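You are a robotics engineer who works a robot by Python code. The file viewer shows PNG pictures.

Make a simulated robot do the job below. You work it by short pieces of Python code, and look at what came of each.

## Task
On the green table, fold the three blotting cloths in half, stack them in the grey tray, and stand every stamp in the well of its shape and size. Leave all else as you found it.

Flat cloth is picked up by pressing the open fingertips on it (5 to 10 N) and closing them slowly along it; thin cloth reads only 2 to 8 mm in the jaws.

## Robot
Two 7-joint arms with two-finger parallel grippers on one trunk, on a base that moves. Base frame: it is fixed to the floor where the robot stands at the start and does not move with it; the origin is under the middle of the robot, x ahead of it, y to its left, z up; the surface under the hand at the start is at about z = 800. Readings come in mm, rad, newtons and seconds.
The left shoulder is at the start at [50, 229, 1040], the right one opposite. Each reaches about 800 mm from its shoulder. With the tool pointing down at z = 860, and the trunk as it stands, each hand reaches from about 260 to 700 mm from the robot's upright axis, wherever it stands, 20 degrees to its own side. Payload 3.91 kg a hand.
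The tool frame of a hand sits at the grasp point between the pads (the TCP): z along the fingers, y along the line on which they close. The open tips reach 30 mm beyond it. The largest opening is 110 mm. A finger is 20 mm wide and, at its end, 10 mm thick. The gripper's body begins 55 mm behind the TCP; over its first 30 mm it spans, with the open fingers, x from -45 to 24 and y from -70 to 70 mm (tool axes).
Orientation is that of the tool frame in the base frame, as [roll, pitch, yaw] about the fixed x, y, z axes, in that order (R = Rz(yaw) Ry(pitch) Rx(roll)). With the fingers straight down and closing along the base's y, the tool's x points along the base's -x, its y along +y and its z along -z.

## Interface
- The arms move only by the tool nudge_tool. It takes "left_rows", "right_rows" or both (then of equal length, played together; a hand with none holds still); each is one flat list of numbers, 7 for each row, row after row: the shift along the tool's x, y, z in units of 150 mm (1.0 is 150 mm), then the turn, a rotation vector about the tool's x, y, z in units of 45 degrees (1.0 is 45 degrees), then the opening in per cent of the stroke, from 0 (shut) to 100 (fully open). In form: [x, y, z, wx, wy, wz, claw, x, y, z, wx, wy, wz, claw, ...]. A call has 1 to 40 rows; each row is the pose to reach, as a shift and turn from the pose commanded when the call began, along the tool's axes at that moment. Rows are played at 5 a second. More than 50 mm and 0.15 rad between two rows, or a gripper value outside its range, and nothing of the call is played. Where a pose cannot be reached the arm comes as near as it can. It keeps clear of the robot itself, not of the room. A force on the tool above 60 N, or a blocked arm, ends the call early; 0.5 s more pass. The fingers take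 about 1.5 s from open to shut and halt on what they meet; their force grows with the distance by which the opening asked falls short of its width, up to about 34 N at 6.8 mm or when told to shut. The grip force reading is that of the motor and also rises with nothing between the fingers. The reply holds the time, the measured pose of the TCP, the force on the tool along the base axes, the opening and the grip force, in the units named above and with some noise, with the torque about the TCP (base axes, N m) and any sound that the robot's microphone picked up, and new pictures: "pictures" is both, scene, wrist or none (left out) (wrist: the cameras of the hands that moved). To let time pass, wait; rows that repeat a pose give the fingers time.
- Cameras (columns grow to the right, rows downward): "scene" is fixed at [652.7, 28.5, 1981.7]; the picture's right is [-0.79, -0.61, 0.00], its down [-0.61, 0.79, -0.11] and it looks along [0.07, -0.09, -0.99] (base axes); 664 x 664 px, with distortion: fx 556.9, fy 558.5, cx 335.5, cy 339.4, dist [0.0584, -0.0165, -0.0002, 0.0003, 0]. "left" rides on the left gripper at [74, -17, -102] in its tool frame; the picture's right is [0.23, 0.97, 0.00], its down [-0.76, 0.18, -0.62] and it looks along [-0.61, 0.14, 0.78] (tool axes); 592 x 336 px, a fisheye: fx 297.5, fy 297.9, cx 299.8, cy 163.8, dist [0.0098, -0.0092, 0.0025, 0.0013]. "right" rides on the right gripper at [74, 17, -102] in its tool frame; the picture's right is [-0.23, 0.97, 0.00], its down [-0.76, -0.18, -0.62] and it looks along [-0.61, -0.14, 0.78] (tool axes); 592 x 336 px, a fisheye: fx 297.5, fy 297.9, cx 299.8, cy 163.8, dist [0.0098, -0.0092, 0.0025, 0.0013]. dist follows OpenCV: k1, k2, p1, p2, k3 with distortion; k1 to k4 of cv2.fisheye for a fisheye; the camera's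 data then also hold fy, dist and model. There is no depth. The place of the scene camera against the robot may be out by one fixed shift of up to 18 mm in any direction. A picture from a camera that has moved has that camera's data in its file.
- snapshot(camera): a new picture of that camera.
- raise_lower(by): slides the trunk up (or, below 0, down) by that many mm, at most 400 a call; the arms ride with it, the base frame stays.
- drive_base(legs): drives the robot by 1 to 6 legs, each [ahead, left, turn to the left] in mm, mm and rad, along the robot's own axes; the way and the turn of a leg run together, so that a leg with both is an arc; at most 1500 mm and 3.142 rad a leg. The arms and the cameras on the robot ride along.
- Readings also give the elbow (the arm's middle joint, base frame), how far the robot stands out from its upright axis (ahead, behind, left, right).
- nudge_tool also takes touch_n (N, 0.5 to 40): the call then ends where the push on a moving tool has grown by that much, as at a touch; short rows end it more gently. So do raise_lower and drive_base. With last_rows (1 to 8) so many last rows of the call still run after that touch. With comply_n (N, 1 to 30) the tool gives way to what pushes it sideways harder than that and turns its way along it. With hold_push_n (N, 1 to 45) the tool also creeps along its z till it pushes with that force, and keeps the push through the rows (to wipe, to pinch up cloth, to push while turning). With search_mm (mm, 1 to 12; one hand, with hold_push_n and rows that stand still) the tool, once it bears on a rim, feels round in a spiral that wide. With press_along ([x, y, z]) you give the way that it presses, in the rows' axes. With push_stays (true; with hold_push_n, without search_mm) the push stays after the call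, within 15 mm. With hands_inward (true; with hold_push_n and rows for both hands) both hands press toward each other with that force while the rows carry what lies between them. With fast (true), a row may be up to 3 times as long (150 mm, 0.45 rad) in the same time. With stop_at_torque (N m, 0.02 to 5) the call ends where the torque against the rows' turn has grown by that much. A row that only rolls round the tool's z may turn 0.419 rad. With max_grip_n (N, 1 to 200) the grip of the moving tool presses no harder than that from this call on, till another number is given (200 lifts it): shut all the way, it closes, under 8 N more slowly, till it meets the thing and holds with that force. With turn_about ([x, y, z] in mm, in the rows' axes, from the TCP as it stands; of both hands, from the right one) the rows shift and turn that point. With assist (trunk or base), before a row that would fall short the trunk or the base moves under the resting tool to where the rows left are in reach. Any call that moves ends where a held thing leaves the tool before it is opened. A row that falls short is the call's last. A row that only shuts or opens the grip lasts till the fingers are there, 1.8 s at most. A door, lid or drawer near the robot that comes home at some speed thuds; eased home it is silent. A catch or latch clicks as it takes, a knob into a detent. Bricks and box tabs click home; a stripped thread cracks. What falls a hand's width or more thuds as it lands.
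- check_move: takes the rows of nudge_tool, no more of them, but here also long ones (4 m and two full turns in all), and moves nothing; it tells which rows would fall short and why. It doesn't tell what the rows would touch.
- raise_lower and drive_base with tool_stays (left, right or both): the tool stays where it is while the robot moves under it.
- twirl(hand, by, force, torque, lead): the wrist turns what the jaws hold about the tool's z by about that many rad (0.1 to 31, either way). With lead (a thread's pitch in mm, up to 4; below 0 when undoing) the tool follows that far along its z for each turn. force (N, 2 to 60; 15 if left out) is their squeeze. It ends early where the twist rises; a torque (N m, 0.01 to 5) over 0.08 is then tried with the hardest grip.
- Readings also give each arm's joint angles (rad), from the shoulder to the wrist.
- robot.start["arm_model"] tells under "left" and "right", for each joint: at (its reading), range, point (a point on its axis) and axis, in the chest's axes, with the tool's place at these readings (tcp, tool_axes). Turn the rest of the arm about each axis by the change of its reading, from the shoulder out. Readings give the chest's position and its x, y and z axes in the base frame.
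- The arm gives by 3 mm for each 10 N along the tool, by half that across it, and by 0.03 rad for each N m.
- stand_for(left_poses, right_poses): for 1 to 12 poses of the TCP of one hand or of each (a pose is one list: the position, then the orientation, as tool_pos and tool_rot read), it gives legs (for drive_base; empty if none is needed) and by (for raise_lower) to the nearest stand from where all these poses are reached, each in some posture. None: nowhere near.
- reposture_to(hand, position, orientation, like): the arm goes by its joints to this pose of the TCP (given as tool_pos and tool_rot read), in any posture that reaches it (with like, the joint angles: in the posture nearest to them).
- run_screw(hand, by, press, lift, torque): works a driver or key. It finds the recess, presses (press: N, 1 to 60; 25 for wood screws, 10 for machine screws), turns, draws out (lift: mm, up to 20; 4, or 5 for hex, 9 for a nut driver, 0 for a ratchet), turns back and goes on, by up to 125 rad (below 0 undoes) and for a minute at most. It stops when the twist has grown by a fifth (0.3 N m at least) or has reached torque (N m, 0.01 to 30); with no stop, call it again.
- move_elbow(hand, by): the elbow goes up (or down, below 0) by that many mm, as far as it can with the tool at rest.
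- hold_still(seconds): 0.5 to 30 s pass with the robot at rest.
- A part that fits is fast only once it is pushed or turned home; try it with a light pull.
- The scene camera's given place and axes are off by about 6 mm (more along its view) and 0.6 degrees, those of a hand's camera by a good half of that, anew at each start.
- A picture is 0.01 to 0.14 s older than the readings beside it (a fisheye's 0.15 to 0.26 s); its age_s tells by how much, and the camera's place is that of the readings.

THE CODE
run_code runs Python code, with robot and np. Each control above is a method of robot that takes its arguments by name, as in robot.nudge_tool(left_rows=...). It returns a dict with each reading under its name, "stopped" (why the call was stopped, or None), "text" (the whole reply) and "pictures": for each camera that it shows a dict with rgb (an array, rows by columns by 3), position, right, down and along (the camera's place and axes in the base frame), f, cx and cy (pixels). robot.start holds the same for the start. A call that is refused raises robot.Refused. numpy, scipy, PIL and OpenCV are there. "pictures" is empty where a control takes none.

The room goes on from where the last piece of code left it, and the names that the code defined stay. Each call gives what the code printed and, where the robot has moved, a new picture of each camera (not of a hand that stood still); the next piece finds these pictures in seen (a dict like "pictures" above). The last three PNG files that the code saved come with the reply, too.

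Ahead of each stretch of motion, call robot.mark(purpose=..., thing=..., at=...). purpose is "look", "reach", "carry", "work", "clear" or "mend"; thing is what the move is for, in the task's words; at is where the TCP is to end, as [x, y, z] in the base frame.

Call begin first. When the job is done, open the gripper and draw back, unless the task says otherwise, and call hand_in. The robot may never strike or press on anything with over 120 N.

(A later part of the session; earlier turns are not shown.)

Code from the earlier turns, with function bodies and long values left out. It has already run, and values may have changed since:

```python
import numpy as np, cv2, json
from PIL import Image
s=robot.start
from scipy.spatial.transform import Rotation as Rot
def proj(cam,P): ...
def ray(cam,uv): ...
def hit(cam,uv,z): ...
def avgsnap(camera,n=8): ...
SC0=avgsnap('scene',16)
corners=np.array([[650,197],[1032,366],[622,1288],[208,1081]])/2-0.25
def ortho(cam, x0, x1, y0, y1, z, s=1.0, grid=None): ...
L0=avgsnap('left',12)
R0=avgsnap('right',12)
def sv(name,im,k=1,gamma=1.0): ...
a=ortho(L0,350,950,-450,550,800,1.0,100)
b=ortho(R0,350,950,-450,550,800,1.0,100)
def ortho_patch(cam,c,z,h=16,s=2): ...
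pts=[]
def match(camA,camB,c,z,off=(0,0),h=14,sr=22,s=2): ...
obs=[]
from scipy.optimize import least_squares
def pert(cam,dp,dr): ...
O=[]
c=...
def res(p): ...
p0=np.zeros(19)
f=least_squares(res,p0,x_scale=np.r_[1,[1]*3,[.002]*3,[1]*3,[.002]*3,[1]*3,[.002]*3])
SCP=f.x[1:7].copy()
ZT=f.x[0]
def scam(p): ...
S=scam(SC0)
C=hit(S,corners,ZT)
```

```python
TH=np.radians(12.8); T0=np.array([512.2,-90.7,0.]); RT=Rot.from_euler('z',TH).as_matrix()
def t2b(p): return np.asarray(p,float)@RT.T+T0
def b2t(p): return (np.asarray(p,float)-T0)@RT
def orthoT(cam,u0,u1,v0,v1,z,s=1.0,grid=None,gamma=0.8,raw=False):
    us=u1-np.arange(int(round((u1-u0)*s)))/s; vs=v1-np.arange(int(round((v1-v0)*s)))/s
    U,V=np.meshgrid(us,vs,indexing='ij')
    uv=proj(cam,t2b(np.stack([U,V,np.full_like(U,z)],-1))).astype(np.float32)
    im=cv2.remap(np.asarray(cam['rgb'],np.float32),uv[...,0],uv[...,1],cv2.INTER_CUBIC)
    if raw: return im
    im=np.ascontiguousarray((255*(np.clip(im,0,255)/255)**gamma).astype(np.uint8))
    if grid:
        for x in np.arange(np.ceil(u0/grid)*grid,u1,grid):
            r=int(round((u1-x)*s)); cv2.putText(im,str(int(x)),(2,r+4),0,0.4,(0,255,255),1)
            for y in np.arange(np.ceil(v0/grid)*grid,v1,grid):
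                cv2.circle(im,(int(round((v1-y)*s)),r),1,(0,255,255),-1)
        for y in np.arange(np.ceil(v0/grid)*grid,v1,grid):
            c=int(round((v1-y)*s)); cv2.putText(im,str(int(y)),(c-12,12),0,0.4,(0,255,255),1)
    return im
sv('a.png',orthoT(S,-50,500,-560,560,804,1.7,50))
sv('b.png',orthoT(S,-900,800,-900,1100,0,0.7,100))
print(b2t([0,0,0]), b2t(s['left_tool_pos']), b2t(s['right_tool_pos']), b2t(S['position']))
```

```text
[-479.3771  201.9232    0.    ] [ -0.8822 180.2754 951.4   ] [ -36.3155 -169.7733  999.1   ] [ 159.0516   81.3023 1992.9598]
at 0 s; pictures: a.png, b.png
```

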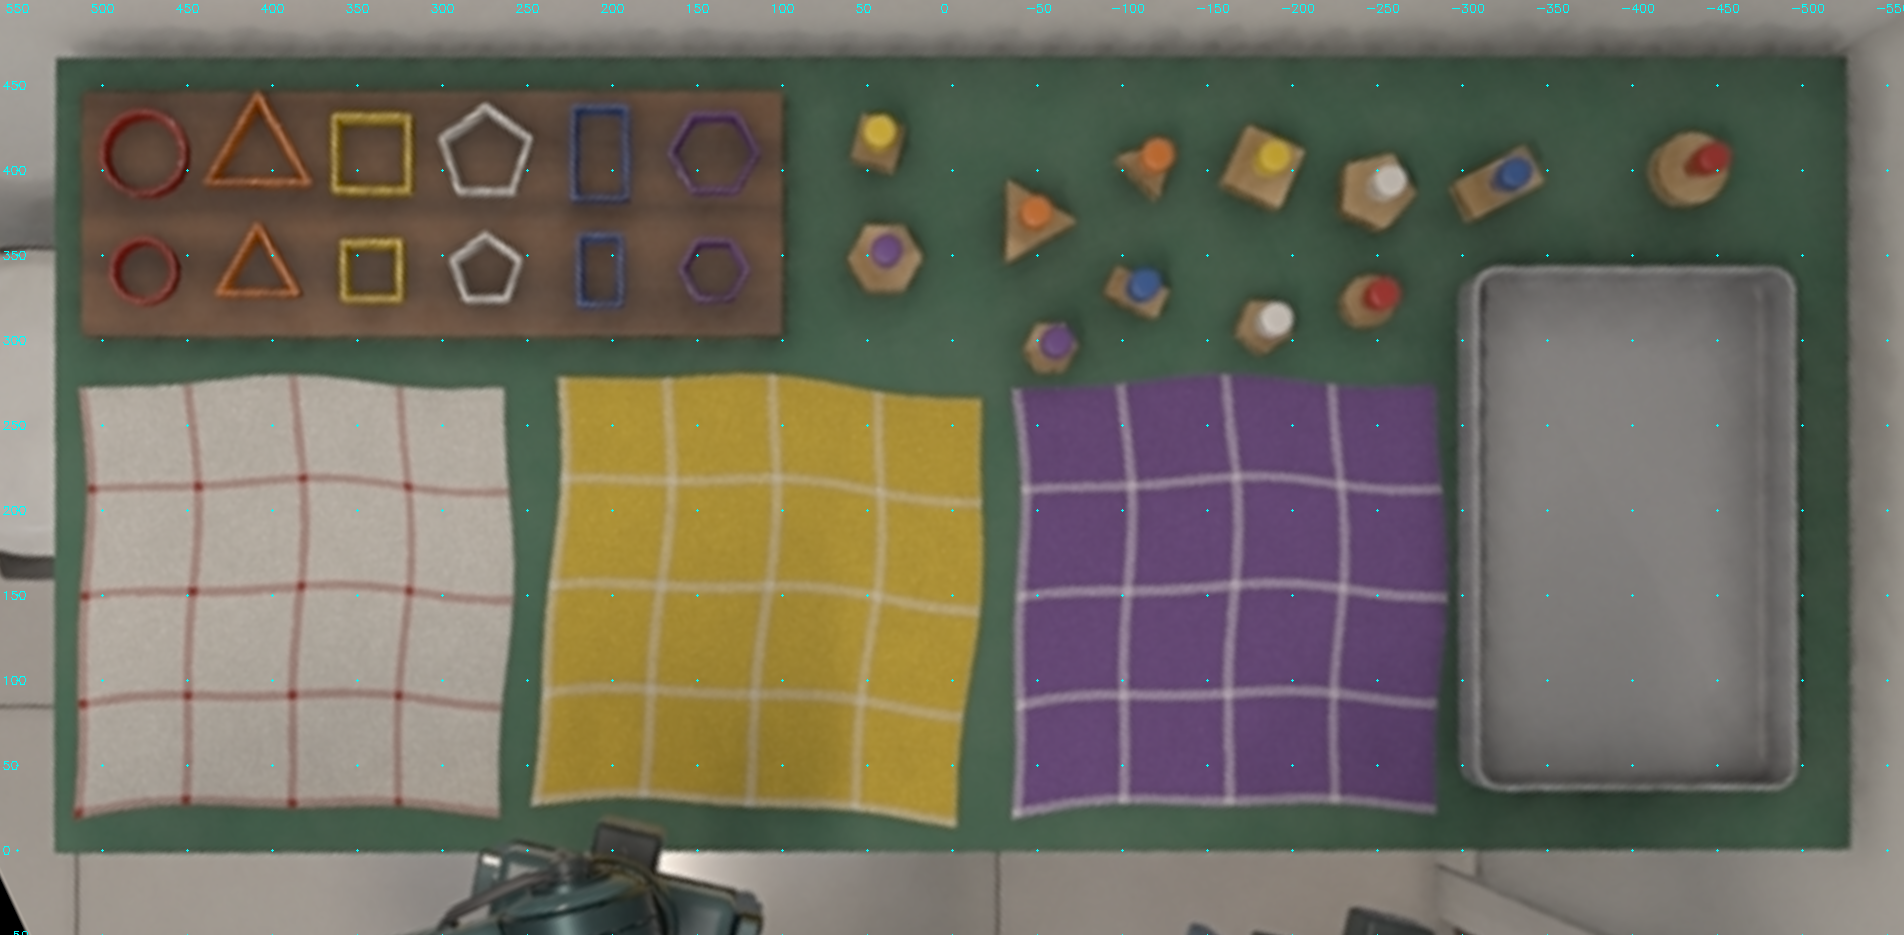

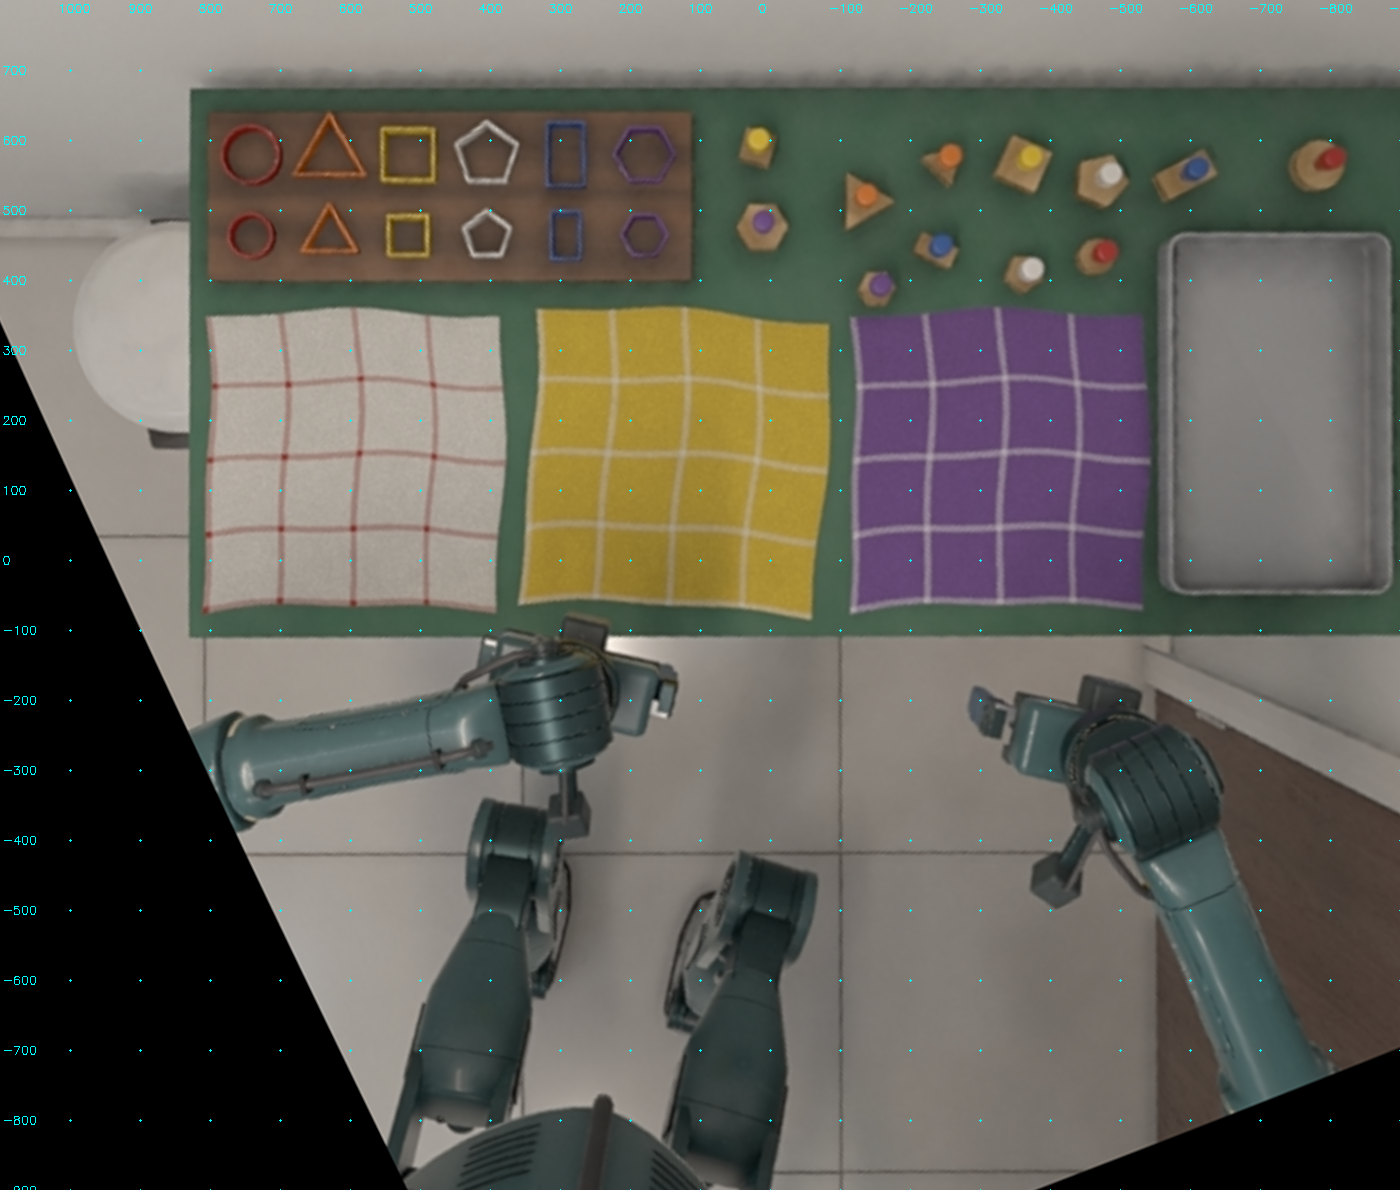

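```python
sv('a.png',np.hstack([ortho(S,-150,450,-350,350,1100,1.2,50),ortho(S,-250,350,-350,350,200,1.2,50)]),1,0.6)
sv('b.png',SC0['rgb'][400:664,400:664],5,0.6)
AM=s['arm_model']
def fk(hand,q):
    m=AM[hand]; R=np.eye(3); t=np.zeros(3); pts=[]
    for i in range(7):
        p=np.array(m['point'][i]); a=np.array(m['axis'][i]); a=a/np.linalg.norm(a)
        pts.append(R@p+t)
        Ri=Rot.from_rotvec(a*(q[i]-m['at'][i])).as_matrix()
        t=R@(p-Ri@p)+t; R=R@Ri
    return R@np.array(m['tcp'])+t, R@np.array(m['tool_axes']).T, np.array(pts)
for h in ('left','right'):
    p,R,pts=fk(h,s[h+'_joint angles']); print(p,pts[3],pts[5])
    p,R,pts=fk(h,np.zeros(7)); print(p,R,pts)
import inspect
print([x for x in dir(robot) if not x.startswith('_')])
print(robot.check_move(left_rows=[0,0,0.5,0,0,0,50]))
```

```text
[471.4783  85.1521 -88.2345] [331.3347 347.5847  57.3239] [471.0096  85.012  101.7651]
[  49.9754  229.0087 -800.0422] [[-1.     -0.      0.    ]
 [-0.      1.      0.0002]
 [-0.      0.0002 -1.    ]] [[  50.      164.6       0.    ]
 [  50.      229.        0.    ]
 [  50.0095  229.0401  -92.9845]
 [  70.0617  229.0373 -309.9947]
 [  50.0093  229.089  -405.9892]
 [  49.9921  229.0716 -610.042 ]
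 [  49.9314  229.0361 -665.042 ]]
[ 514.3466 -264.1905  -40.8672] [ 265.0492 -426.2416  106.5941] [ 514.6547 -264.0799  149.1326]
[  49.7716 -229.0419 -800.0391] [[-1.      0.     -0.0001]
 [ 0.      1.     -0.0001]
 [ 0.0001 -0.0001 -1.    ]] [[  50.     -164.6       0.    ]
 [  50.     -229.        0.    ]
 [  49.9897 -228.9536  -92.9941]
 [  69.9192 -229.011  -310.0215]
 [  49.9121 -228.973  -406.0684]
 [  49.8701 -229.059  -610.0391]
 [  49.8173 -229.0191 -665.039 ]]
['Refused', 'start']
{'stopped': None, 'text': 'every row is in reach', 'every row is in reach': '', 'pictures': {}}
at 0 s; pictures: scene, a.png, b.png
```

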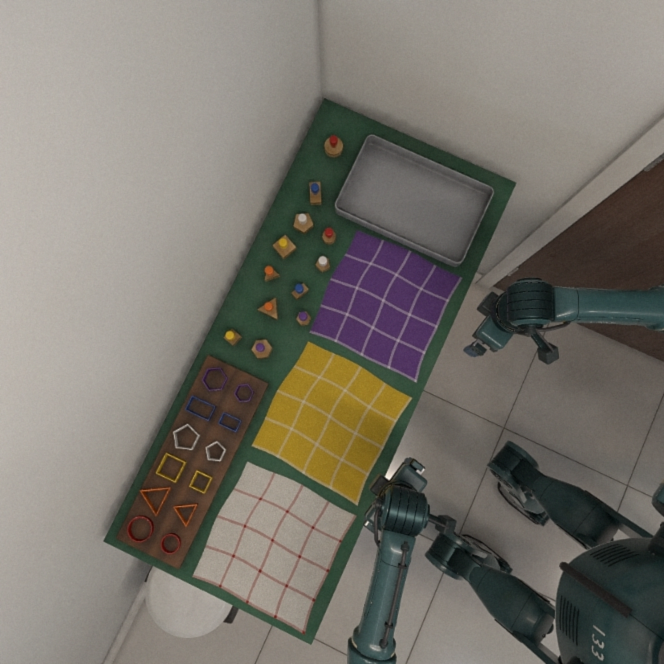

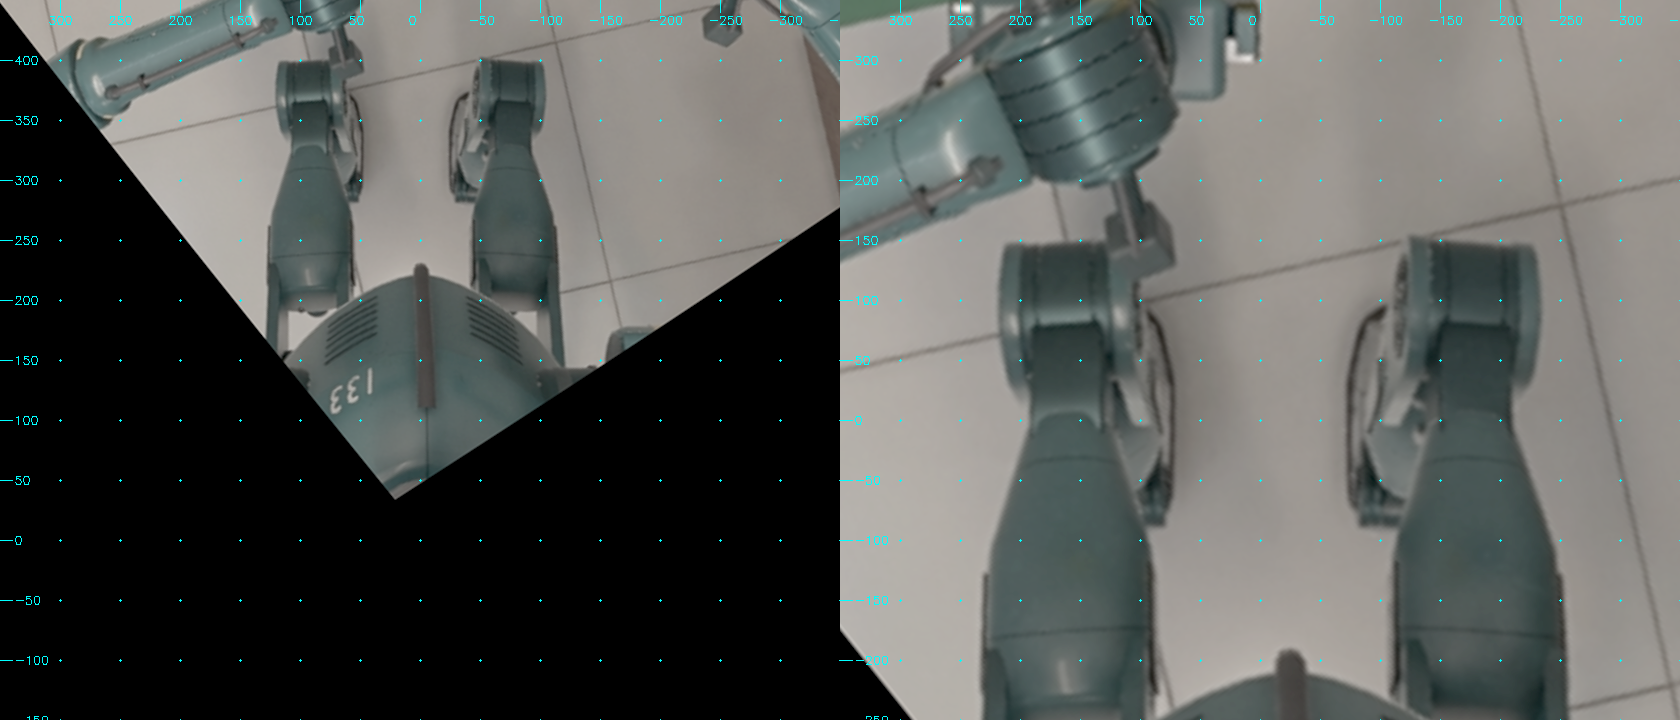

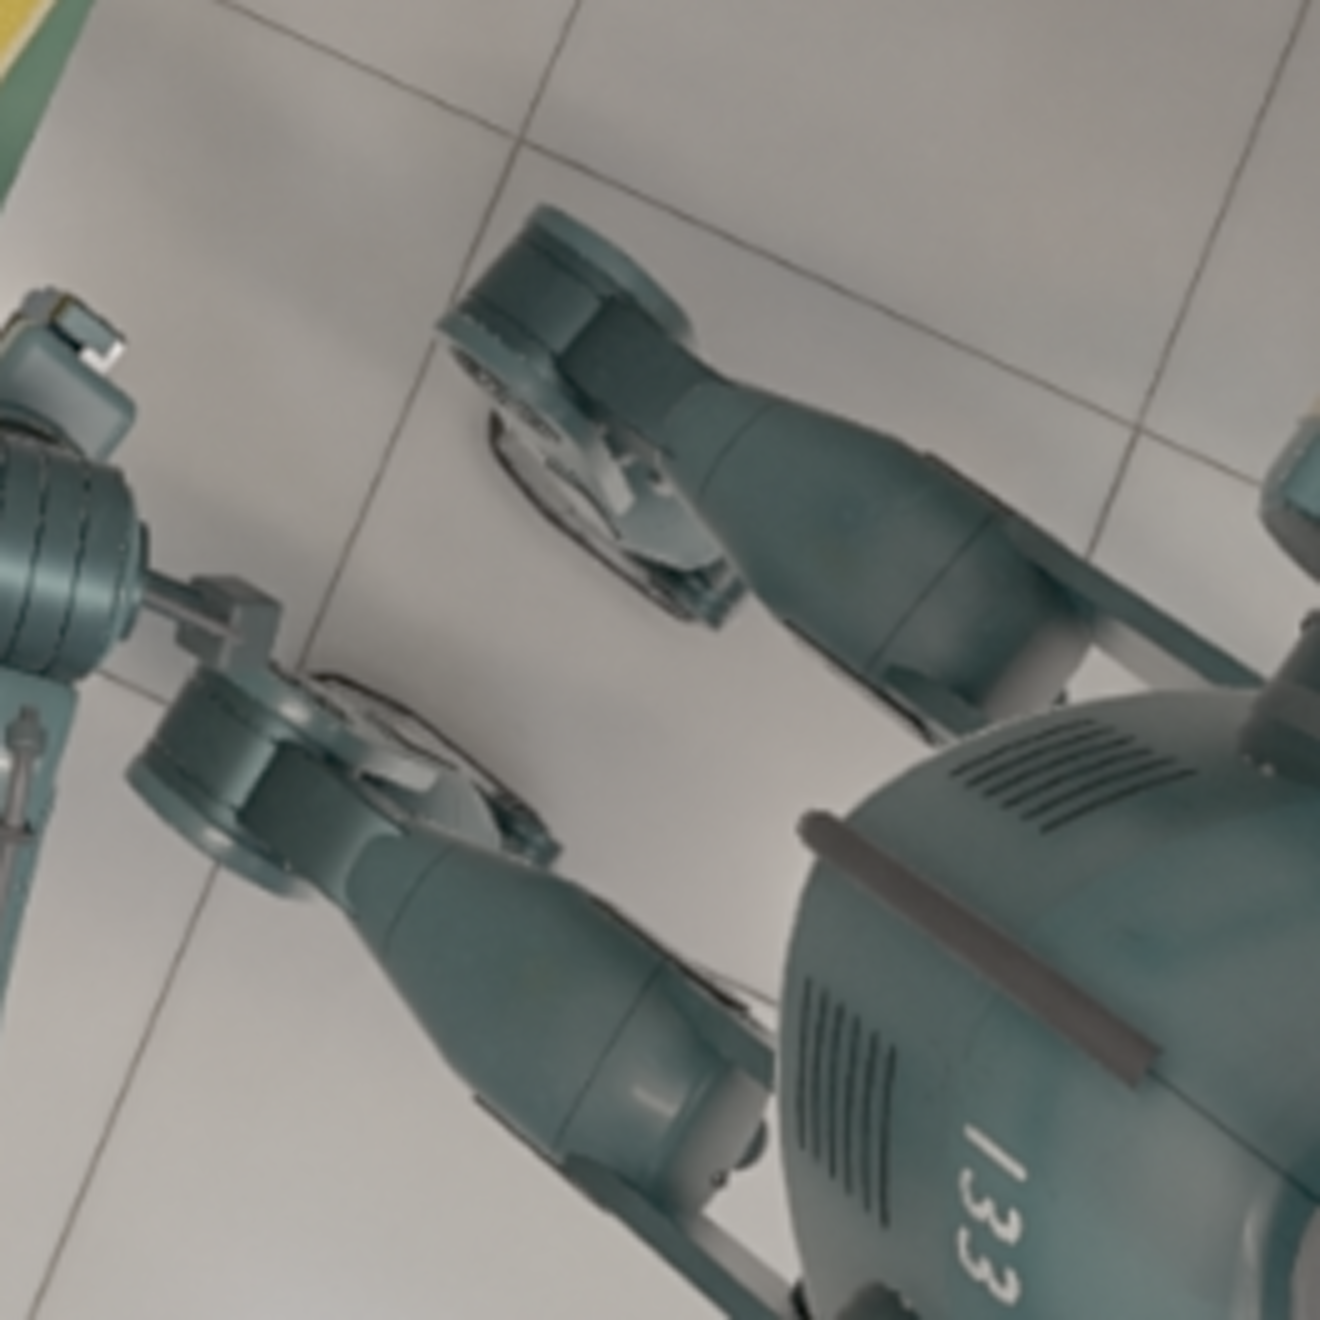

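```python
ST=dict(s)   # last readings
def upd(r):
    for k,v in r.items():
        if k not in('pictures',): ST[k]=v
    return r
def pose(h):
    return np.array(ST[h+'_tool_pos'],float), Rot.from_euler('xyz',ST[h+'_tool_rot'])
RTr=Rot.from_euler('z',TH)
def poseT(h):
    p,R=pose(h); return b2t(p), RTr.inv()*R
def RotT(psi,lean_y=0,lean_x=0):
    """table-frame tool rotation: fingers down, tool x at azimuth psi (deg); then turned about tool y / tool x (deg)"""
    c,sn=np.cos(np.radians(psi)),np.sin(np.radians(psi))
    R=Rot.from_matrix(np.array([[c,sn,0],[sn,-c,0],[0,0,-1]]).T)
    return R*Rot.from_euler('y',lean_y,degrees=True)*Rot.from_euler('x',lean_x,degrees=True)
def baseT():
    c=np.array(ST['chest position'],float); ax=np.array(ST['chest axes'])[0]
    x,y,hd=ST['robot x, y, heading']
    return np.r_[b2t(c)[:2],np.degrees(hd-TH)], c[2]
def jac(h,q):
    p,R,pts=fk(h,q); J=np.zeros((6,7))
    for i in range(7):
        d=np.zeros(7); d[i]=1e-5; p2,R2,_=fk(h,q+d)
        J[:3,i]=(p2-p)/1e-5/300; J[3:,i]=Rot.from_matrix(R2@R.T).as_rotvec()/1e-5
    return p,R,J
def ik(h,q,p,R,it=30):
    q=np.array(q,float); rg=np.array(AM[h]['range'])
    for _ in range(it):
        p0,R0,J=jac(h,q); e=np.r_[(p-p0)/300,Rot.from_matrix(R@R0.T).as_rotvec()]
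        if np.linalg.norm(e)<1e-4: break
        m=np.minimum(q-rg[:,0],rg[:,1]-q); W=np.diag(np.clip(m/0.3,0.05,1))
        dq=W@J.T@np.linalg.solve(J@W@J.T+1e-4*np.eye(6),e); dq*=min(1,0.3/np.abs(dq).max())
        q=np.clip(q+dq,rg[:,0],rg[:,1])
    return q,np.linalg.norm(e[:3])*300
def t2c(st,zc,p,R):
    Rb=Rot.from_euler('z',st[2],degrees=True)
    return Rb.inv().apply(np.asarray(p,float)-np.r_[st[:2],zc]),(Rb.inv()*R).as_matrix()
def c2t(st,zc,p): return Rot.from_euler('z',st[2],degrees=True).apply(p)+np.r_[st[:2],zc]
def simgo(h,q,st,zc,p,R,n=8,show=True,tag=''):
    pc,Rc=t2c(st,zc,p,R); p0,R0,_=fk(h,q); rv=Rot.from_matrix(Rc@R0.T).as_rotvec()
    for k in range(1,n+1):
        q,e=ik(h,q,p0+(pc-p0)*k/n,Rot.from_rotvec(rv*k/n).as_matrix()@R0)
    pts=fk(h,q)[2]
    if show: print(tag,h[0],'err %.1f'%e,'q',np.round(q,2),'elbT',np.round(c2t(st,zc,pts[3])),'wrC',np.round(pts[5]),'d %.0f'%np.linalg.norm(pts[5]-pts[1]))
    return q
ql=np.array(s['left_joint angles']); qr=np.array(s['right_joint angles'])
W=np.array([-270,260,10.]); P=np.array([-235,10,-58.]); Y=np.array([-260,60,0.])
zc=1040
def both(st,pl,pr,R,tag):
    global ql,qr
    ql=simgo('left',ql,st,zc,pl,R,tag=tag); qr=simgo('right',qr,st,zc,pr,R,tag=tag)
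both(W,[147,492,834],[147,281,834],RotT(90),'white')
both(W,[147,492,1000],[147,281,1000],RotT(90),'lift')
both(P,[293,-445,970],[83,-445,970],RotT(0),'tray hi')
print(RotT(0,0,-25).as_matrix()[:,2])
both(P,[293,-345,855],[83,-345,855],RotT(0,0,-25),'tray lo')
both(P,[250,-160,834],[42,-160,834],RotT(0),'purple')
both(Y,[146,217,834],[146,10,834],RotT(88),'yellow')
```

```text
white l err 0.0 q [ 1.54  0.71 -1.59  1.81  1.54 -1.54 -0.64] elbT [ -48.  721. 1033.] wrC [451. 156. -16.] d 408
white r err 0.0 q [ 1.94  0.35 -2.05  1.82 -1.3   1.16 -0.06] elbT [ 111.    5. 1138.] wrC [414. -52. -16.] d 405
lift l err 0.0 q [ 1.83  0.65 -1.43  1.69  1.81 -1.83 -0.66] elbT [ -45.  708. 1108.] wrC [451. 156. 150.] d 434
lift r err 0.0 q [ 2.18  0.38 -1.85  1.7  -1.01  1.48 -0.18] elbT [  76.  -11. 1205.] wrC [414. -52. 150.] d 432
tray hi l err 17.1 q [ 1.77 -0.02 -1.54  0.03  1.55 -1.76 -2.07] elbT [ 125. -182. 1101.] wrC [648. 207. 119.] d 611
tray hi r err 0.0 q [ 1.96 -0.1  -1.94  0.79 -1.02  1.57 -0.2 ] elbT [-208. -370. 1149.] wrC [554.  29. 120.] d 579
[ 0.     -0.4226 -0.9063]
tray lo l err 306.7 q [ 1.73 -0.4  -1.52  0.03  1.64 -1.65 -3.  ] elbT [  13. -217. 1085.] wrC [601. -19.  89.] d 611
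tray lo r err 0.0 q [ 2.04 -0.27 -2.15  1.37 -1.34  1.23  0.49] elbT [-177. -328. 1163.] wrC [401. 124. -13.] d 498
purple l err 376.0 q [ 1.27 -0.4  -1.61  0.03  1.54 -1.6  -3.  ] elbT [   8. -209.  956.] wrC [ 582.  -19. -168.] d 611
purple r err 0.0 q [ 1.99 -0.28 -1.93  1.64 -1.16  1.1   0.74] elbT [-172. -329. 1152.] wrC [291. 145. -16.] d 445
yellow l err 234.1 q [ 1.35 -0.4  -1.6   0.03  1.53 -1.64 -3.  ] elbT [ 61. 149. 980.] wrC [ 595.  -19. -120.] d 611
yellow r err 0.0 q [ 1.97  0.33 -2.07  1.85 -1.28  1.13 -0.18] elbT [  69. -254. 1146.] wrC [406. -50. -16.] d 399
at 0 s; pictures: none, as the robot has not moved
```

```python
def ik(h,q,p,R,it=40):
    q=np.array(q,float); rg=np.array(AM[h]['range']).copy(); rg[3,0]=0.3
    for _ in range(it):
        p0,R0,J=jac(h,q); e=np.r_[(p-p0)/300,Rot.from_matrix(R@R0.T).as_rotvec()]
        if np.linalg.norm(e)<2e-4: break
        m=np.minimum(q-rg[:,0],rg[:,1]-q); W_=np.diag(np.clip(m/0.3,0.02,1))
        dq=W_@J.T@np.linalg.solve(J@W_@J.T+1e-3*np.eye(6),e); dq*=min(1,0.2/np.abs(dq).max())
        q=np.clip(q+dq,rg[:,0],rg[:,1])
    return q,np.linalg.norm(e[:3])*300
for P in (np.array([-235,-50,-55.]),np.array([-240,-70,-62.])):
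    ql=np.array(s['left_joint angles']); qr=np.array(s['right_joint angles'])
    both(W,[147,492,834],[147,281,834],RotT(90),'white')
    both(W,[147,492,1000],[147,281,1000],RotT(90),'lift')
    both(P,[293,-430,980],[83,-430,980],RotT(0,0,-10),'tray hi')
    both(P,[293,-345,855],[83,-345,855],RotT(0,0,-25),'tray lo')
    both(P,[250,-160,834],[42,-160,834],RotT(0),'purple')
    both(Y,[146,217,834],[146,10,834],RotT(88),'yellow')
    print()
```

```text
white l err 0.0 q [ 1.54  0.71 -1.59  1.81  1.54 -1.54 -0.64] elbT [ -48.  721. 1033.] wrC [451. 156. -16.] d 408
white r err 0.0 q [ 1.94  0.35 -2.05  1.82 -1.3   1.16 -0.06] elbT [ 111.    5. 1138.] wrC [414. -52. -16.] d 405
lift l err 0.0 q [ 1.83  0.65 -1.43  1.69  1.82 -1.83 -0.66] elbT [ -45.  708. 1108.] wrC [451. 156. 150.] d 434
lift r err 0.0 q [ 2.18  0.38 -1.85  1.7  -1.01  1.48 -0.18] elbT [  76.  -11. 1205.] wrC [414. -52. 150.] d 432
tray hi l err 0.0 q [ 1.74  0.51 -1.44  1.02  1.6  -1.66 -1.65] elbT [ 249. -110. 1089.] wrC [587. 233. 127.] d 552
tray hi r err 0.0 q [ 2.13 -0.04 -1.96  1.22 -1.08  1.46  0.16] elbT [-215. -423. 1196.] wrC [467.  61. 127.] d 523
tray lo l err 0.0 q [ 1.44  1.01 -1.43  1.68  1.48 -1.17 -1.51] elbT [ 291.   36. 1018.] wrC [479. 309. -13.] d 437
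tray lo r err 0.0 q [ 2.09 -0.3  -2.11  1.47 -1.31  1.25  0.65] elbT [-157. -371. 1175.] wrC [358. 137. -13.] d 479
purple l err 0.0 q [ 1.46  1.35 -1.51  2.11  1.53 -1.55 -1.42] elbT [ 276.  139. 1032.] wrC [368. 334. -16.] d 336
purple r err 0.0 q [ 1.99 -0.36 -1.87  1.66 -1.18  1.11  0.91] elbT [-140. -364. 1150.] wrC [249. 164. -16.] d 441
yellow l err 0.0 q [ 1.48  0.78 -1.51  2.    1.51 -1.59 -0.39] elbT [  24.  492. 1019.] wrC [406. 157. -16.] d 364
yellow r err 0.0 q [ 1.98  0.33 -2.09  1.85 -1.27  1.12 -0.18] elbT [  69. -253. 1149.] wrC [406. -50. -16.] d 399

white l err 0.0 q [ 1.54  0.71 -1.59  1.81  1.54 -1.54 -0.64] elbT [ -48.  721. 1033.] wrC [451. 156. -16.] d 408
white r err 0.0 q [ 1.94  0.35 -2.05  1.82 -1.3   1.16 -0.06] elbT [ 111.    5. 1138.] wrC [414. -52. -16.] d 405
lift l err 0.0 q [ 1.83  0.65 -1.43  1.69  1.82 -1.83 -0.66] elbT [ -45.  708. 1108.] wrC [451. 156. 150.] d 434
lift r err 0.0 q [ 2.18  0.38 -1.85  1.7  -1.01  1.48 -0.18] elbT [  76.  -11. 1205.] wrC [414. -52. 150.] d 432
tray hi l err 0.0 q [ 1.74  0.8  -1.42  1.28  1.61 -1.68 -1.56] elbT [ 276. -109. 1081.] wrC [539. 317. 127.] d 513
tray hi r err 0.0 q [ 2.11 -0.24 -1.91  1.06 -1.06  1.48  0.1 ] elbT [-217. -407. 1187.] wrC [440. 132. 127.] d 546
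tray lo l err 0.0 q [ 1.43  1.28 -1.45  1.84  1.5  -1.14 -1.5 ] elbT [ 293.   36. 1028.] wrC [422. 379. -13.] d 402
tray lo r err 0.0 q [ 1.91 -0.4  -1.91  1.34 -1.51  1.45  0.61] elbT [-172. -390. 1125.] wrC [324. 194. -13.] d 504
purple l err 0.0 q [ 1.43  1.64 -1.49  2.22  1.54 -1.51 -1.47] elbT [ 260.  140. 1042.] wrC [310. 390. -16.] d 306
purple r err 24.2 q [ 1.47 -0.4  -1.57  1.55 -1.66  1.61  0.92] elbT [-166. -400. 1013.] wrC [233. 196. -18.] d 464
yellow l err 0.0 q [ 1.46  0.78 -1.49  2.    1.5  -1.6  -0.39] elbT [  24.  492. 1016.] wrC [406. 157. -16.] d 364
yellow r err 0.0 q [ 1.51  0.44 -1.55  1.85 -1.63  1.58 -0.13] elbT [  78. -283. 1022.] wrC [406. -50. -16.] d 399
at 0 s; pictures: none, as the robot has not moved
```

```python
qL0=np.array([1.7,0.5,-1.45,1.3,1.6,-1.6,-1.5]); qR0=np.array([2.05,0.1,-1.95,1.4,-1.15,1.4,0.2])
for P in ([-235,0,-45.],[-235,-20,-45.],[-235,0,-50.],[-260,-20,-50.],[-235,-30,-48.],[-220,0,-48.],[-260,-40,-45.]):
    P=np.array(P); ql,qr=qL0,qR0; print(P)
    both(P,[293,-435,965],[83,-435,965],RotT(0,0,-14),'tray hi')
    both(P,[293,-350,860],[83,-350,860],RotT(0,0,-25),'tray lo')
    qr=simgo('right',qr,P,zc,[42,-160,834],RotT(0),tag='purple')
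```

```text
[-235.    0.  -45.]
tray hi l err 17.8 q [ 1.73 -0.09 -1.42  0.3   1.58 -1.52 -2.  ] elbT [ 143. -121. 1092.] wrC [632.  87. 108.] d 609
tray hi r err 0.0 q [ 2.12  0.24 -2.04  1.38 -1.22  1.44  0.21] elbT [-213. -424. 1191.] wrC [500. -50. 109.] d 496
tray lo l err 0.0 q [ 1.48  0.52 -1.44  1.26  1.49 -1.19 -1.63] elbT [ 256.   28. 1017.] wrC [564. 183.  -8.] d 516
tray lo r err 0.0 q [ 2.06  0.01 -2.16  1.62 -1.42  1.29  0.68] elbT [-155. -386. 1175.] wrC [415.  34.  -8.] d 450
purple r err 0.0 q [ 1.96 -0.07 -1.94  1.82 -1.26  1.12  0.96] elbT [-130. -373. 1150.] wrC [309.  83. -16.] d 406
[-235.  -20.  -45.]
tray hi l err 0.0 q [ 1.73  0.   -1.43  0.4   1.6  -1.54 -1.95] elbT [ 165. -123. 1091.] wrC [634. 112. 109.] d 606
tray hi r err 0.0 q [ 2.13  0.22 -2.03  1.42 -1.21  1.44  0.26] elbT [-210. -439. 1196.] wrC [486. -36. 109.] d 489
tray lo l err 0.0 q [ 1.48  0.59 -1.44  1.35  1.5  -1.19 -1.61] elbT [ 262.   29. 1017.] wrC [550. 197.  -8.] d 501
tray lo r err 0.0 q [ 2.07 -0.03 -2.14  1.63 -1.4   1.29  0.72] elbT [-148. -396. 1178.] wrC [401.  48.  -8.] d 448
purple r err 0.0 q [ 1.96 -0.12 -1.92  1.81 -1.25  1.12  1.  ] elbT [-121. -379. 1150.] wrC [295.  97. -16.] d 408
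[-235.    0.  -50.]
tray hi l err 0.0 q [ 1.72  0.11 -1.44  0.48  1.59 -1.54 -1.89] elbT [ 180. -117. 1090.] wrC [638. 154. 109.] d 602
tray hi r err 0.0 q [ 2.08  0.11 -2.01  1.26 -1.21  1.45  0.15] elbT [-215. -407. 1185.] wrC [502.  -7. 109.] d 516
tray lo l err 0.0 q [ 1.48  0.68 -1.45  1.38  1.49 -1.19 -1.57] elbT [ 272.   30. 1019.] wrC [546. 231.  -8.] d 496
tray lo r err 0.0 q [ 2.04 -0.09 -2.13  1.52 -1.41  1.29  0.61] elbT [-165. -371. 1169.] wrC [411.  70.  -8.] d 469
purple r err 0.0 q [ 1.95 -0.15 -1.91  1.75 -1.24  1.13  0.89] elbT [-145. -361. 1146.] wrC [301. 109. -16.] d 421
[-260.  -20.  -50.]
tray hi l err 0.0 q [ 1.72  0.18 -1.44  0.52  1.59 -1.55 -1.92] elbT [ 171. -121. 1089.] wrC [638. 186. 109.] d 600
tray hi r err 0.0 q [ 2.06  0.02 -1.99  1.17 -1.2   1.46  0.15] elbT [-216. -410. 1180.] wrC [503.  25. 109.] d 531
tray lo l err 0.0 q [ 1.47  0.74 -1.43  1.37  1.51 -1.19 -1.65] elbT [ 251.   28. 1018.] wrC [547. 263.  -8.] d 498
tray lo r err 0.0 q [ 2.02 -0.18 -2.12  1.41 -1.37  1.31  0.59] elbT [-169. -370. 1161.] wrC [412. 102.  -8.] d 490
purple r err 0.0 q [ 1.93 -0.25 -1.9   1.63 -1.21  1.16  0.87] elbT [-152. -359. 1138.] wrC [301. 141. -16.] d 448
[-235.  -30.  -48.]
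tray hi l err 0.0 q [ 1.71  0.22 -1.44  0.71  1.59 -1.55 -1.8 ] elbT [ 207. -108. 1086.] wrC [620. 152. 109.] d 586
tray hi r err 0.0 q [ 2.12  0.14 -2.01  1.37 -1.2   1.44  0.25] elbT [-211. -437. 1194.] wrC [480.  -4. 109.] d 497
tray lo l err 0.0 q [ 1.47  0.72 -1.44  1.46  1.49 -1.19 -1.57] elbT [ 273.   30. 1018.] wrC [532. 232.  -8.] d 482
tray lo r err 0.0 q [ 2.06 -0.1  -2.12  1.58 -1.39  1.29  0.7 ] elbT [-151. -392. 1176.] wrC [391.  76.  -8.] d 457
purple r err 0.0 q [ 1.96 -0.19 -1.9   1.77 -1.24  1.12  0.98] elbT [-126. -376. 1148.] wrC [282. 119. -16.] d 418
[-220.    0.  -48.]
tray hi l err 0.0 q [ 1.73  0.05 -1.44  0.47  1.59 -1.54 -1.87] elbT [ 186. -115. 1090.] wrC [632. 121. 109.] d 602
tray hi r err 0.0 q [ 2.12  0.21 -2.02  1.39 -1.22  1.43  0.2 ] elbT [-213. -420. 1192.] wrC [492. -35. 109.] d 495
tray lo l err 0.0 q [ 1.48  0.62 -1.45  1.39  1.47 -1.19 -1.54] elbT [ 281.   30. 1019.] wrC [544. 201.  -8.] d 495
tray lo r err 0.0 q [ 2.06 -0.01 -2.14  1.63 -1.43  1.28  0.67] elbT [-155. -383. 1177.] wrC [403.  45.  -8.] d 447
purple r err 0.0 q [ 1.96 -0.09 -1.92  1.85 -1.26  1.11  0.96] elbT [-130. -371. 1151.] wrC [294.  88. -16.] d 400
[-260.  -40.  -45.]
tray hi l err 0.0 q [ 1.72  0.07 -1.43  0.44  1.6  -1.55 -1.98] elbT [ 156. -128. 1090.] wrC [638. 144. 109.] d 604
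tray hi r err 0.0 q [ 2.11  0.12 -2.02  1.33 -1.19  1.45  0.27] elbT [-210. -443. 1192.] wrC [489.  -4. 109.] d 505
tray lo l err 0.0 q [ 1.47  0.65 -1.43  1.34  1.52 -1.2  -1.69] elbT [ 241.   26. 1016.] wrC [554. 229.  -8.] d 504
tray lo r err 0.0 q [ 2.05 -0.12 -2.13  1.52 -1.36  1.31  0.7 ] elbT [-153. -395. 1171.] wrC [405.  80.  -8.] d 471
purple r err 0.0 q [ 1.95 -0.21 -1.91  1.69 -1.22  1.14  0.97] elbT [-129. -377. 1144.] wrC [298. 129. -16.] d 436
at 0 s; pictures: none, as the robot has not moved
```

```python
def brief(r):
    o=['t=%.1f stopped=%s'%(r.get('time',-1),r['stopped'])]
    for h in('left','right'):
        p,R=poseT(h); z=R.as_matrix()[:,2]; x=R.as_matrix()[:,0]
        o.append(' %s T%s z%s psi %.1f w %.1f gf %.1f F%s elb%s q%s'%(h[0],np.round(p,1),np.round(z,3),np.degrees(np.arctan2(x[1],x[0])),ST[h+'_width'],ST[h+'_grasp_force'],np.round(np.array(ST[h+'_wrist_force'])@RT,1),np.round(b2t(ST[h+'_elbow'])),np.round(ST[h+'_joint angles'],2)))
    b,z=baseT(); o.append(' base %s chest z %.0f'%(np.round(b,1),z))
    known=('time','left_','right_','trunk travel','robot x','stands out','chest ')
    o+=[' !! '+l for l in r['text'].split('\n') if not l.startswith(known)]
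    print('\n'.join(o))
def drive_to(st,**kw):
    b,_=baseT(); d=Rot.from_euler('z',-b[2],degrees=True).apply([st[0]-b[0],st[1]-b[1],0])[:2]; a=np.radians(st[2]-b[2])
    V=np.eye(2) if abs(a)<1e-6 else np.array([[np.sin(a),-(1-np.cos(a))],[1-np.cos(a),np.sin(a)]])/a
    l=np.linalg.solve(V,d)
    r=upd(robot.drive_base(legs=[[float(l[0]),float(l[1]),float(a)]],**kw)); brief(r); return r
GR={'left':100.,'right':100.}
def mkrows(wps,v=42,w=0.13,smooth=2.5,hold=0):
    """wps: {hand:[(pT,R,grip%[,speed mm/row]),...]}"""
    hs=list(wps); n=len(wps[hs[0]]); X={}
    for h in hs:
        p0,R0=poseT(h); x=[np.r_[np.zeros(6),GR[h]]]
        for wp in wps[h]:
            x.append(np.r_[R0.inv().apply(np.asarray(wp[0],float)-p0),(R0.inv()*wp[1]).as_rotvec(),wp[2]])
        X[h]=np.array(x)
    dur=[]
    for i in range(n):
        c=0.3
        for h in hs:
            d=X[h][i+1]-X[h][i]; wp=wps[h][i]; vv=wp[3] if len(wp)>3 else v
            c=max(c,np.linalg.norm(d[:3])/vv,np.linalg.norm(d[3:6])/w,abs(d[6])/16)
        dur.append(c)
    T=np.r_[0,np.cumsum(dur)]; N=int(np.ceil(T[-1]+smooth-0.3)); N=max(N,1)
    T=T*max(N-smooth,0.3)/T[-1] if N-smooth>T[-1] else T
    k=np.linspace(-0.5,0.5,21); wt=np.cos(np.pi*k)**2; wt/=wt.sum()
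    out={}
    for h in hs:
        rows=[]
        for j in range(1,N+1):
            t=j-smooth/2+k*smooth
            rows.append([np.interp(t,T,X[h][:,c])@wt for c in range(7)])
        rows=np.array(rows); rows[-1]=X[h][-1]
        if hold: rows=np.vstack([rows]+[rows[-1:]]*hold)
        rows[:,:3]/=150; rows[:,3:6]/=np.pi/4; rows[:,6]=np.clip(rows[:,6],0,100)
        out[h+'_rows']=[float(a) for a in rows.ravel()]
    return out
def go(wps,v=42,w=0.13,smooth=2.5,hold=0,check=True,quiet=False,**kw):
    rows=mkrows(wps,v,w,smooth,hold)
    if check:
        c=robot.check_move(**rows)
        if 'every row is in reach' not in c['text']: print('CHECK:',c['text']); raise RuntimeError('not in reach')
    r=upd(robot.nudge_tool(**rows,**kw))
    for h in wps: GR[h]=rows[h+'_rows'][-1]
    if not quiet: print('rows',len(list(rows.values())[0])//7); brief(r)
    return r
def mark(purpose,thing,pT): robot.mark(purpose=purpose,thing=thing,at=[float(round(a,1)) for a in t2b(pT)])
mark('reach','white blotting cloth',[147,386,834])
drive_to([-275,240,5.])
r=go({'left':[([147,492,885],RotT(90),60)],'right':[([146,281,885],RotT(90),60)]})
```

```text
t=1.9 stopped=None
 l T[191.1 365.  951.4] z[ 0.    -0.001 -1.   ] psi -175.2 w 110.0 gf 0.1 F[0.  0.1 0.1] elb[  28.  614. 1097.] q[ 1.77  0.46 -1.52  1.59  1.75 -1.71  1.14]
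 r T[264.7  20.8 999.1] z[-0.002  0.    -1.   ] psi -174.6 w 110.0 gf 0.1 F[0.  0.5 0.3] elb[  31. -162. 1147.] q[ 2.05  0.75 -1.84  1.42 -1.24  1.69 -2.51]
 base [-271.1  239.1    4.7] chest z 1040
rows 16
t=6.0 stopped=None
 l T[147.4 492.3 885.2] z[ 0.002  0.002 -1.   ] psi 89.9 w 65.7 gf 0.1 F[ 0.2 -0.  -0.1] elb[ -51.  717. 1048.] q[ 1.6   0.89 -1.49  1.89  1.62 -1.66 -0.66]
 r T[146.7 281.2 885.2] z[ 0.002 -0.    -1.   ] psi 89.9 w 65.2 gf 0.0 F[-0.2  0.2  0.2] elb[  83.    1. 1165.] q[ 2.01  0.18 -1.98  1.67 -1.15  1.24 -0.16]
 base [-270.7  239.     4.7] chest z 1040
 !! left joints allow a turn about the tool's z of: [2.269, -3.665]
 !! right joints allow a turn about the tool's z of: [3.665, -2.793]
at 6 s; pictures: scene, right, left
```

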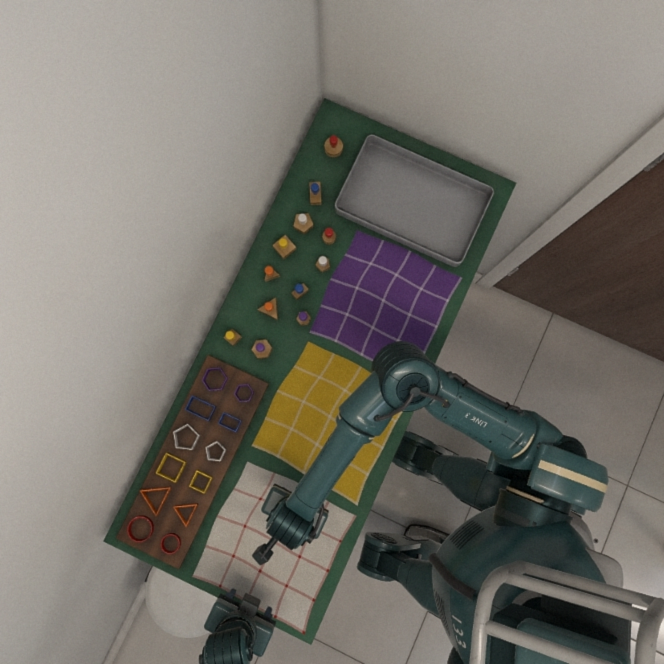

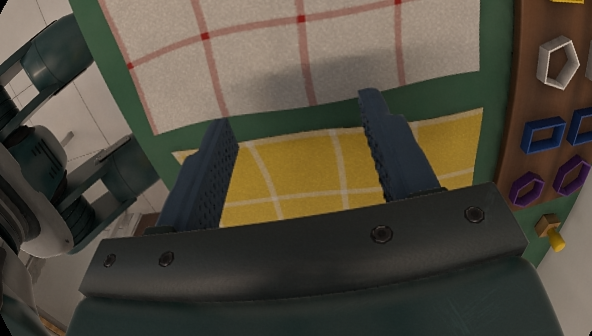

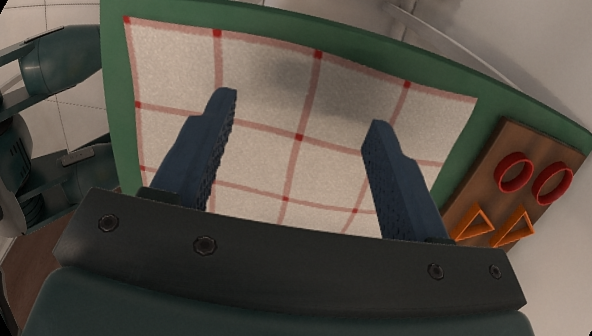

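```python
L1=avgsnap('left',6); R1=avgsnap('right',6); S1=scam(avgsnap('scene',6))
a=orthoT(L1,0,300,400,540,805,3,20); b=orthoT(R1,0,300,220,360,805,3,20); 
sv('a.png',np.hstack([a,b]))
sv('b.png',orthoT(S1,-600,400,-200,700,750,1.0,100))
print(ST['stands out'])
```

```text
[500.0, 300.0, 520.0, 330.0]
at 6 s; pictures: a.png, b.png
```

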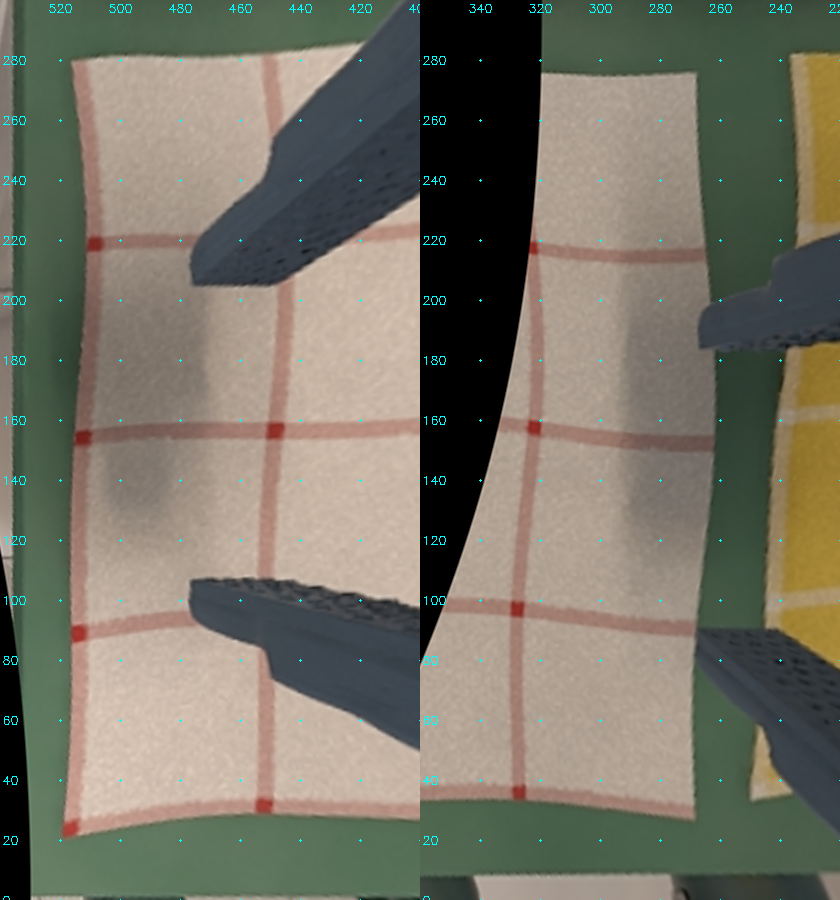

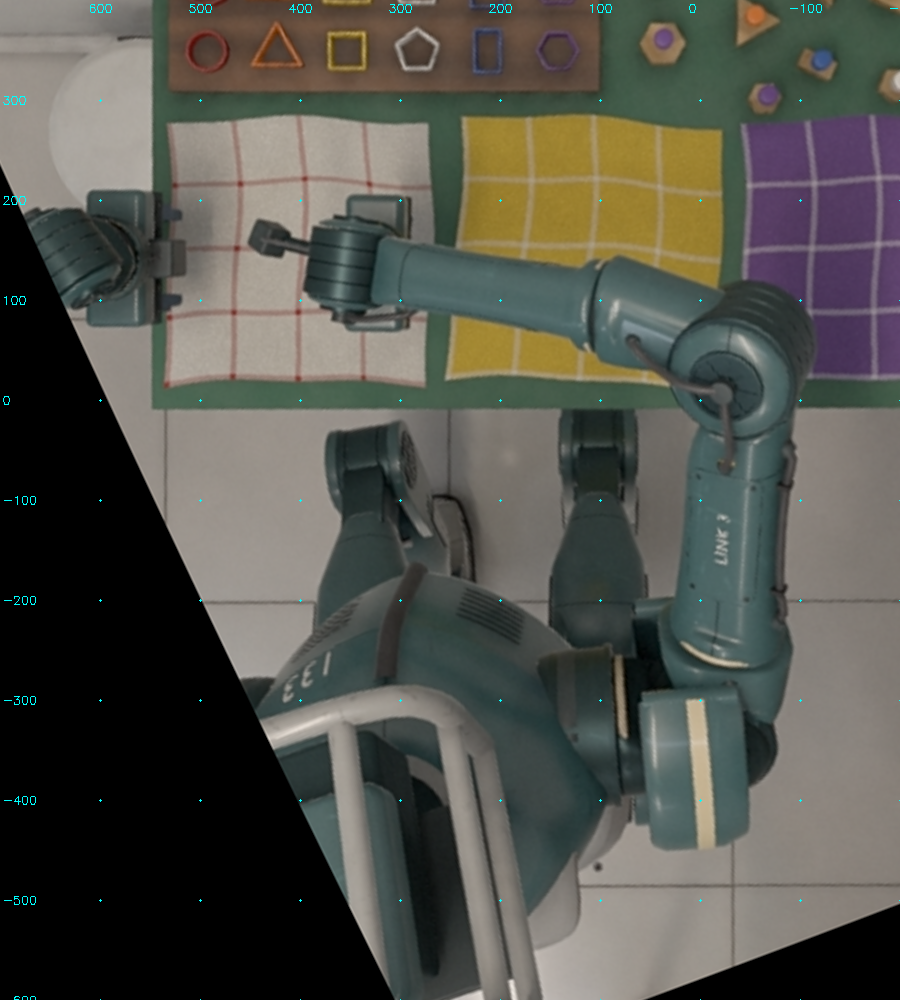

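```python
r=go({'left':[([152,493,844],RotT(90),60)],'right':[([152.5,284,844],RotT(90),60)]},v=25,smooth=2)
def still(gs): return [a for g in gs for a in (0,0,0,0,0,0,float(g))]
r=upd(robot.nudge_tool(left_rows=still([60]*5),right_rows=still([60]*5),hold_push_n=7)); brief(r)
```

```text
rows 4
t=7.2 stopped=None
 l T[152.2 493.  844.1] z[ 0.002  0.002 -1.   ] psi 89.9 w 65.7 gf 0.1 F[ 0.2 -0.  -0.1] elb[ -50.  716. 1035.] q[ 1.55  0.88 -1.56  1.87  1.55 -1.57 -0.67]
 r T[152.4 283.8 843.6] z[-0.  0. -1.] psi 89.9 w 65.2 gf 0.1 F[-0.2 -0.1  0.1] elb[  92.   11. 1143.] q[ 1.94  0.16 -2.02  1.65 -1.21  1.18 -0.15]
 base [-270.6  239.3    4.7] chest z 1040
 !! left joints allow a turn about the tool's z of: [2.269, -3.665]
 !! right joints allow a turn about the tool's z of: [3.491, -2.793]
t=8.5 stopped=None
 l T[152.1 492.7 833.5] z[ 0.004  0.002 -1.   ] psi 89.9 w 65.7 gf 0.1 F[-0.6  0.6  8.6] elb[ -49.  715. 1030.] q[ 1.53  0.88 -1.57  1.87  1.53 -1.55 -0.67]
 r T[152.1 283.7 831.9] z[ 0.002 -0.    -1.   ] psi 89.9 w 65.2 gf 0.1 F[-0.4 -0.2  3.3] elb[  95.   12. 1136.] q[ 1.92  0.15 -2.04  1.65 -1.23  1.16 -0.14]
 base [-271.4  238.9    4.7] chest z 1040
 !! left joints allow a turn about the tool's z of: [2.269, -3.665]
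 !! right joints allow a turn about the tool's z of: [3.491, -2.793]
at 9 s; pictures: scene, right, left
```

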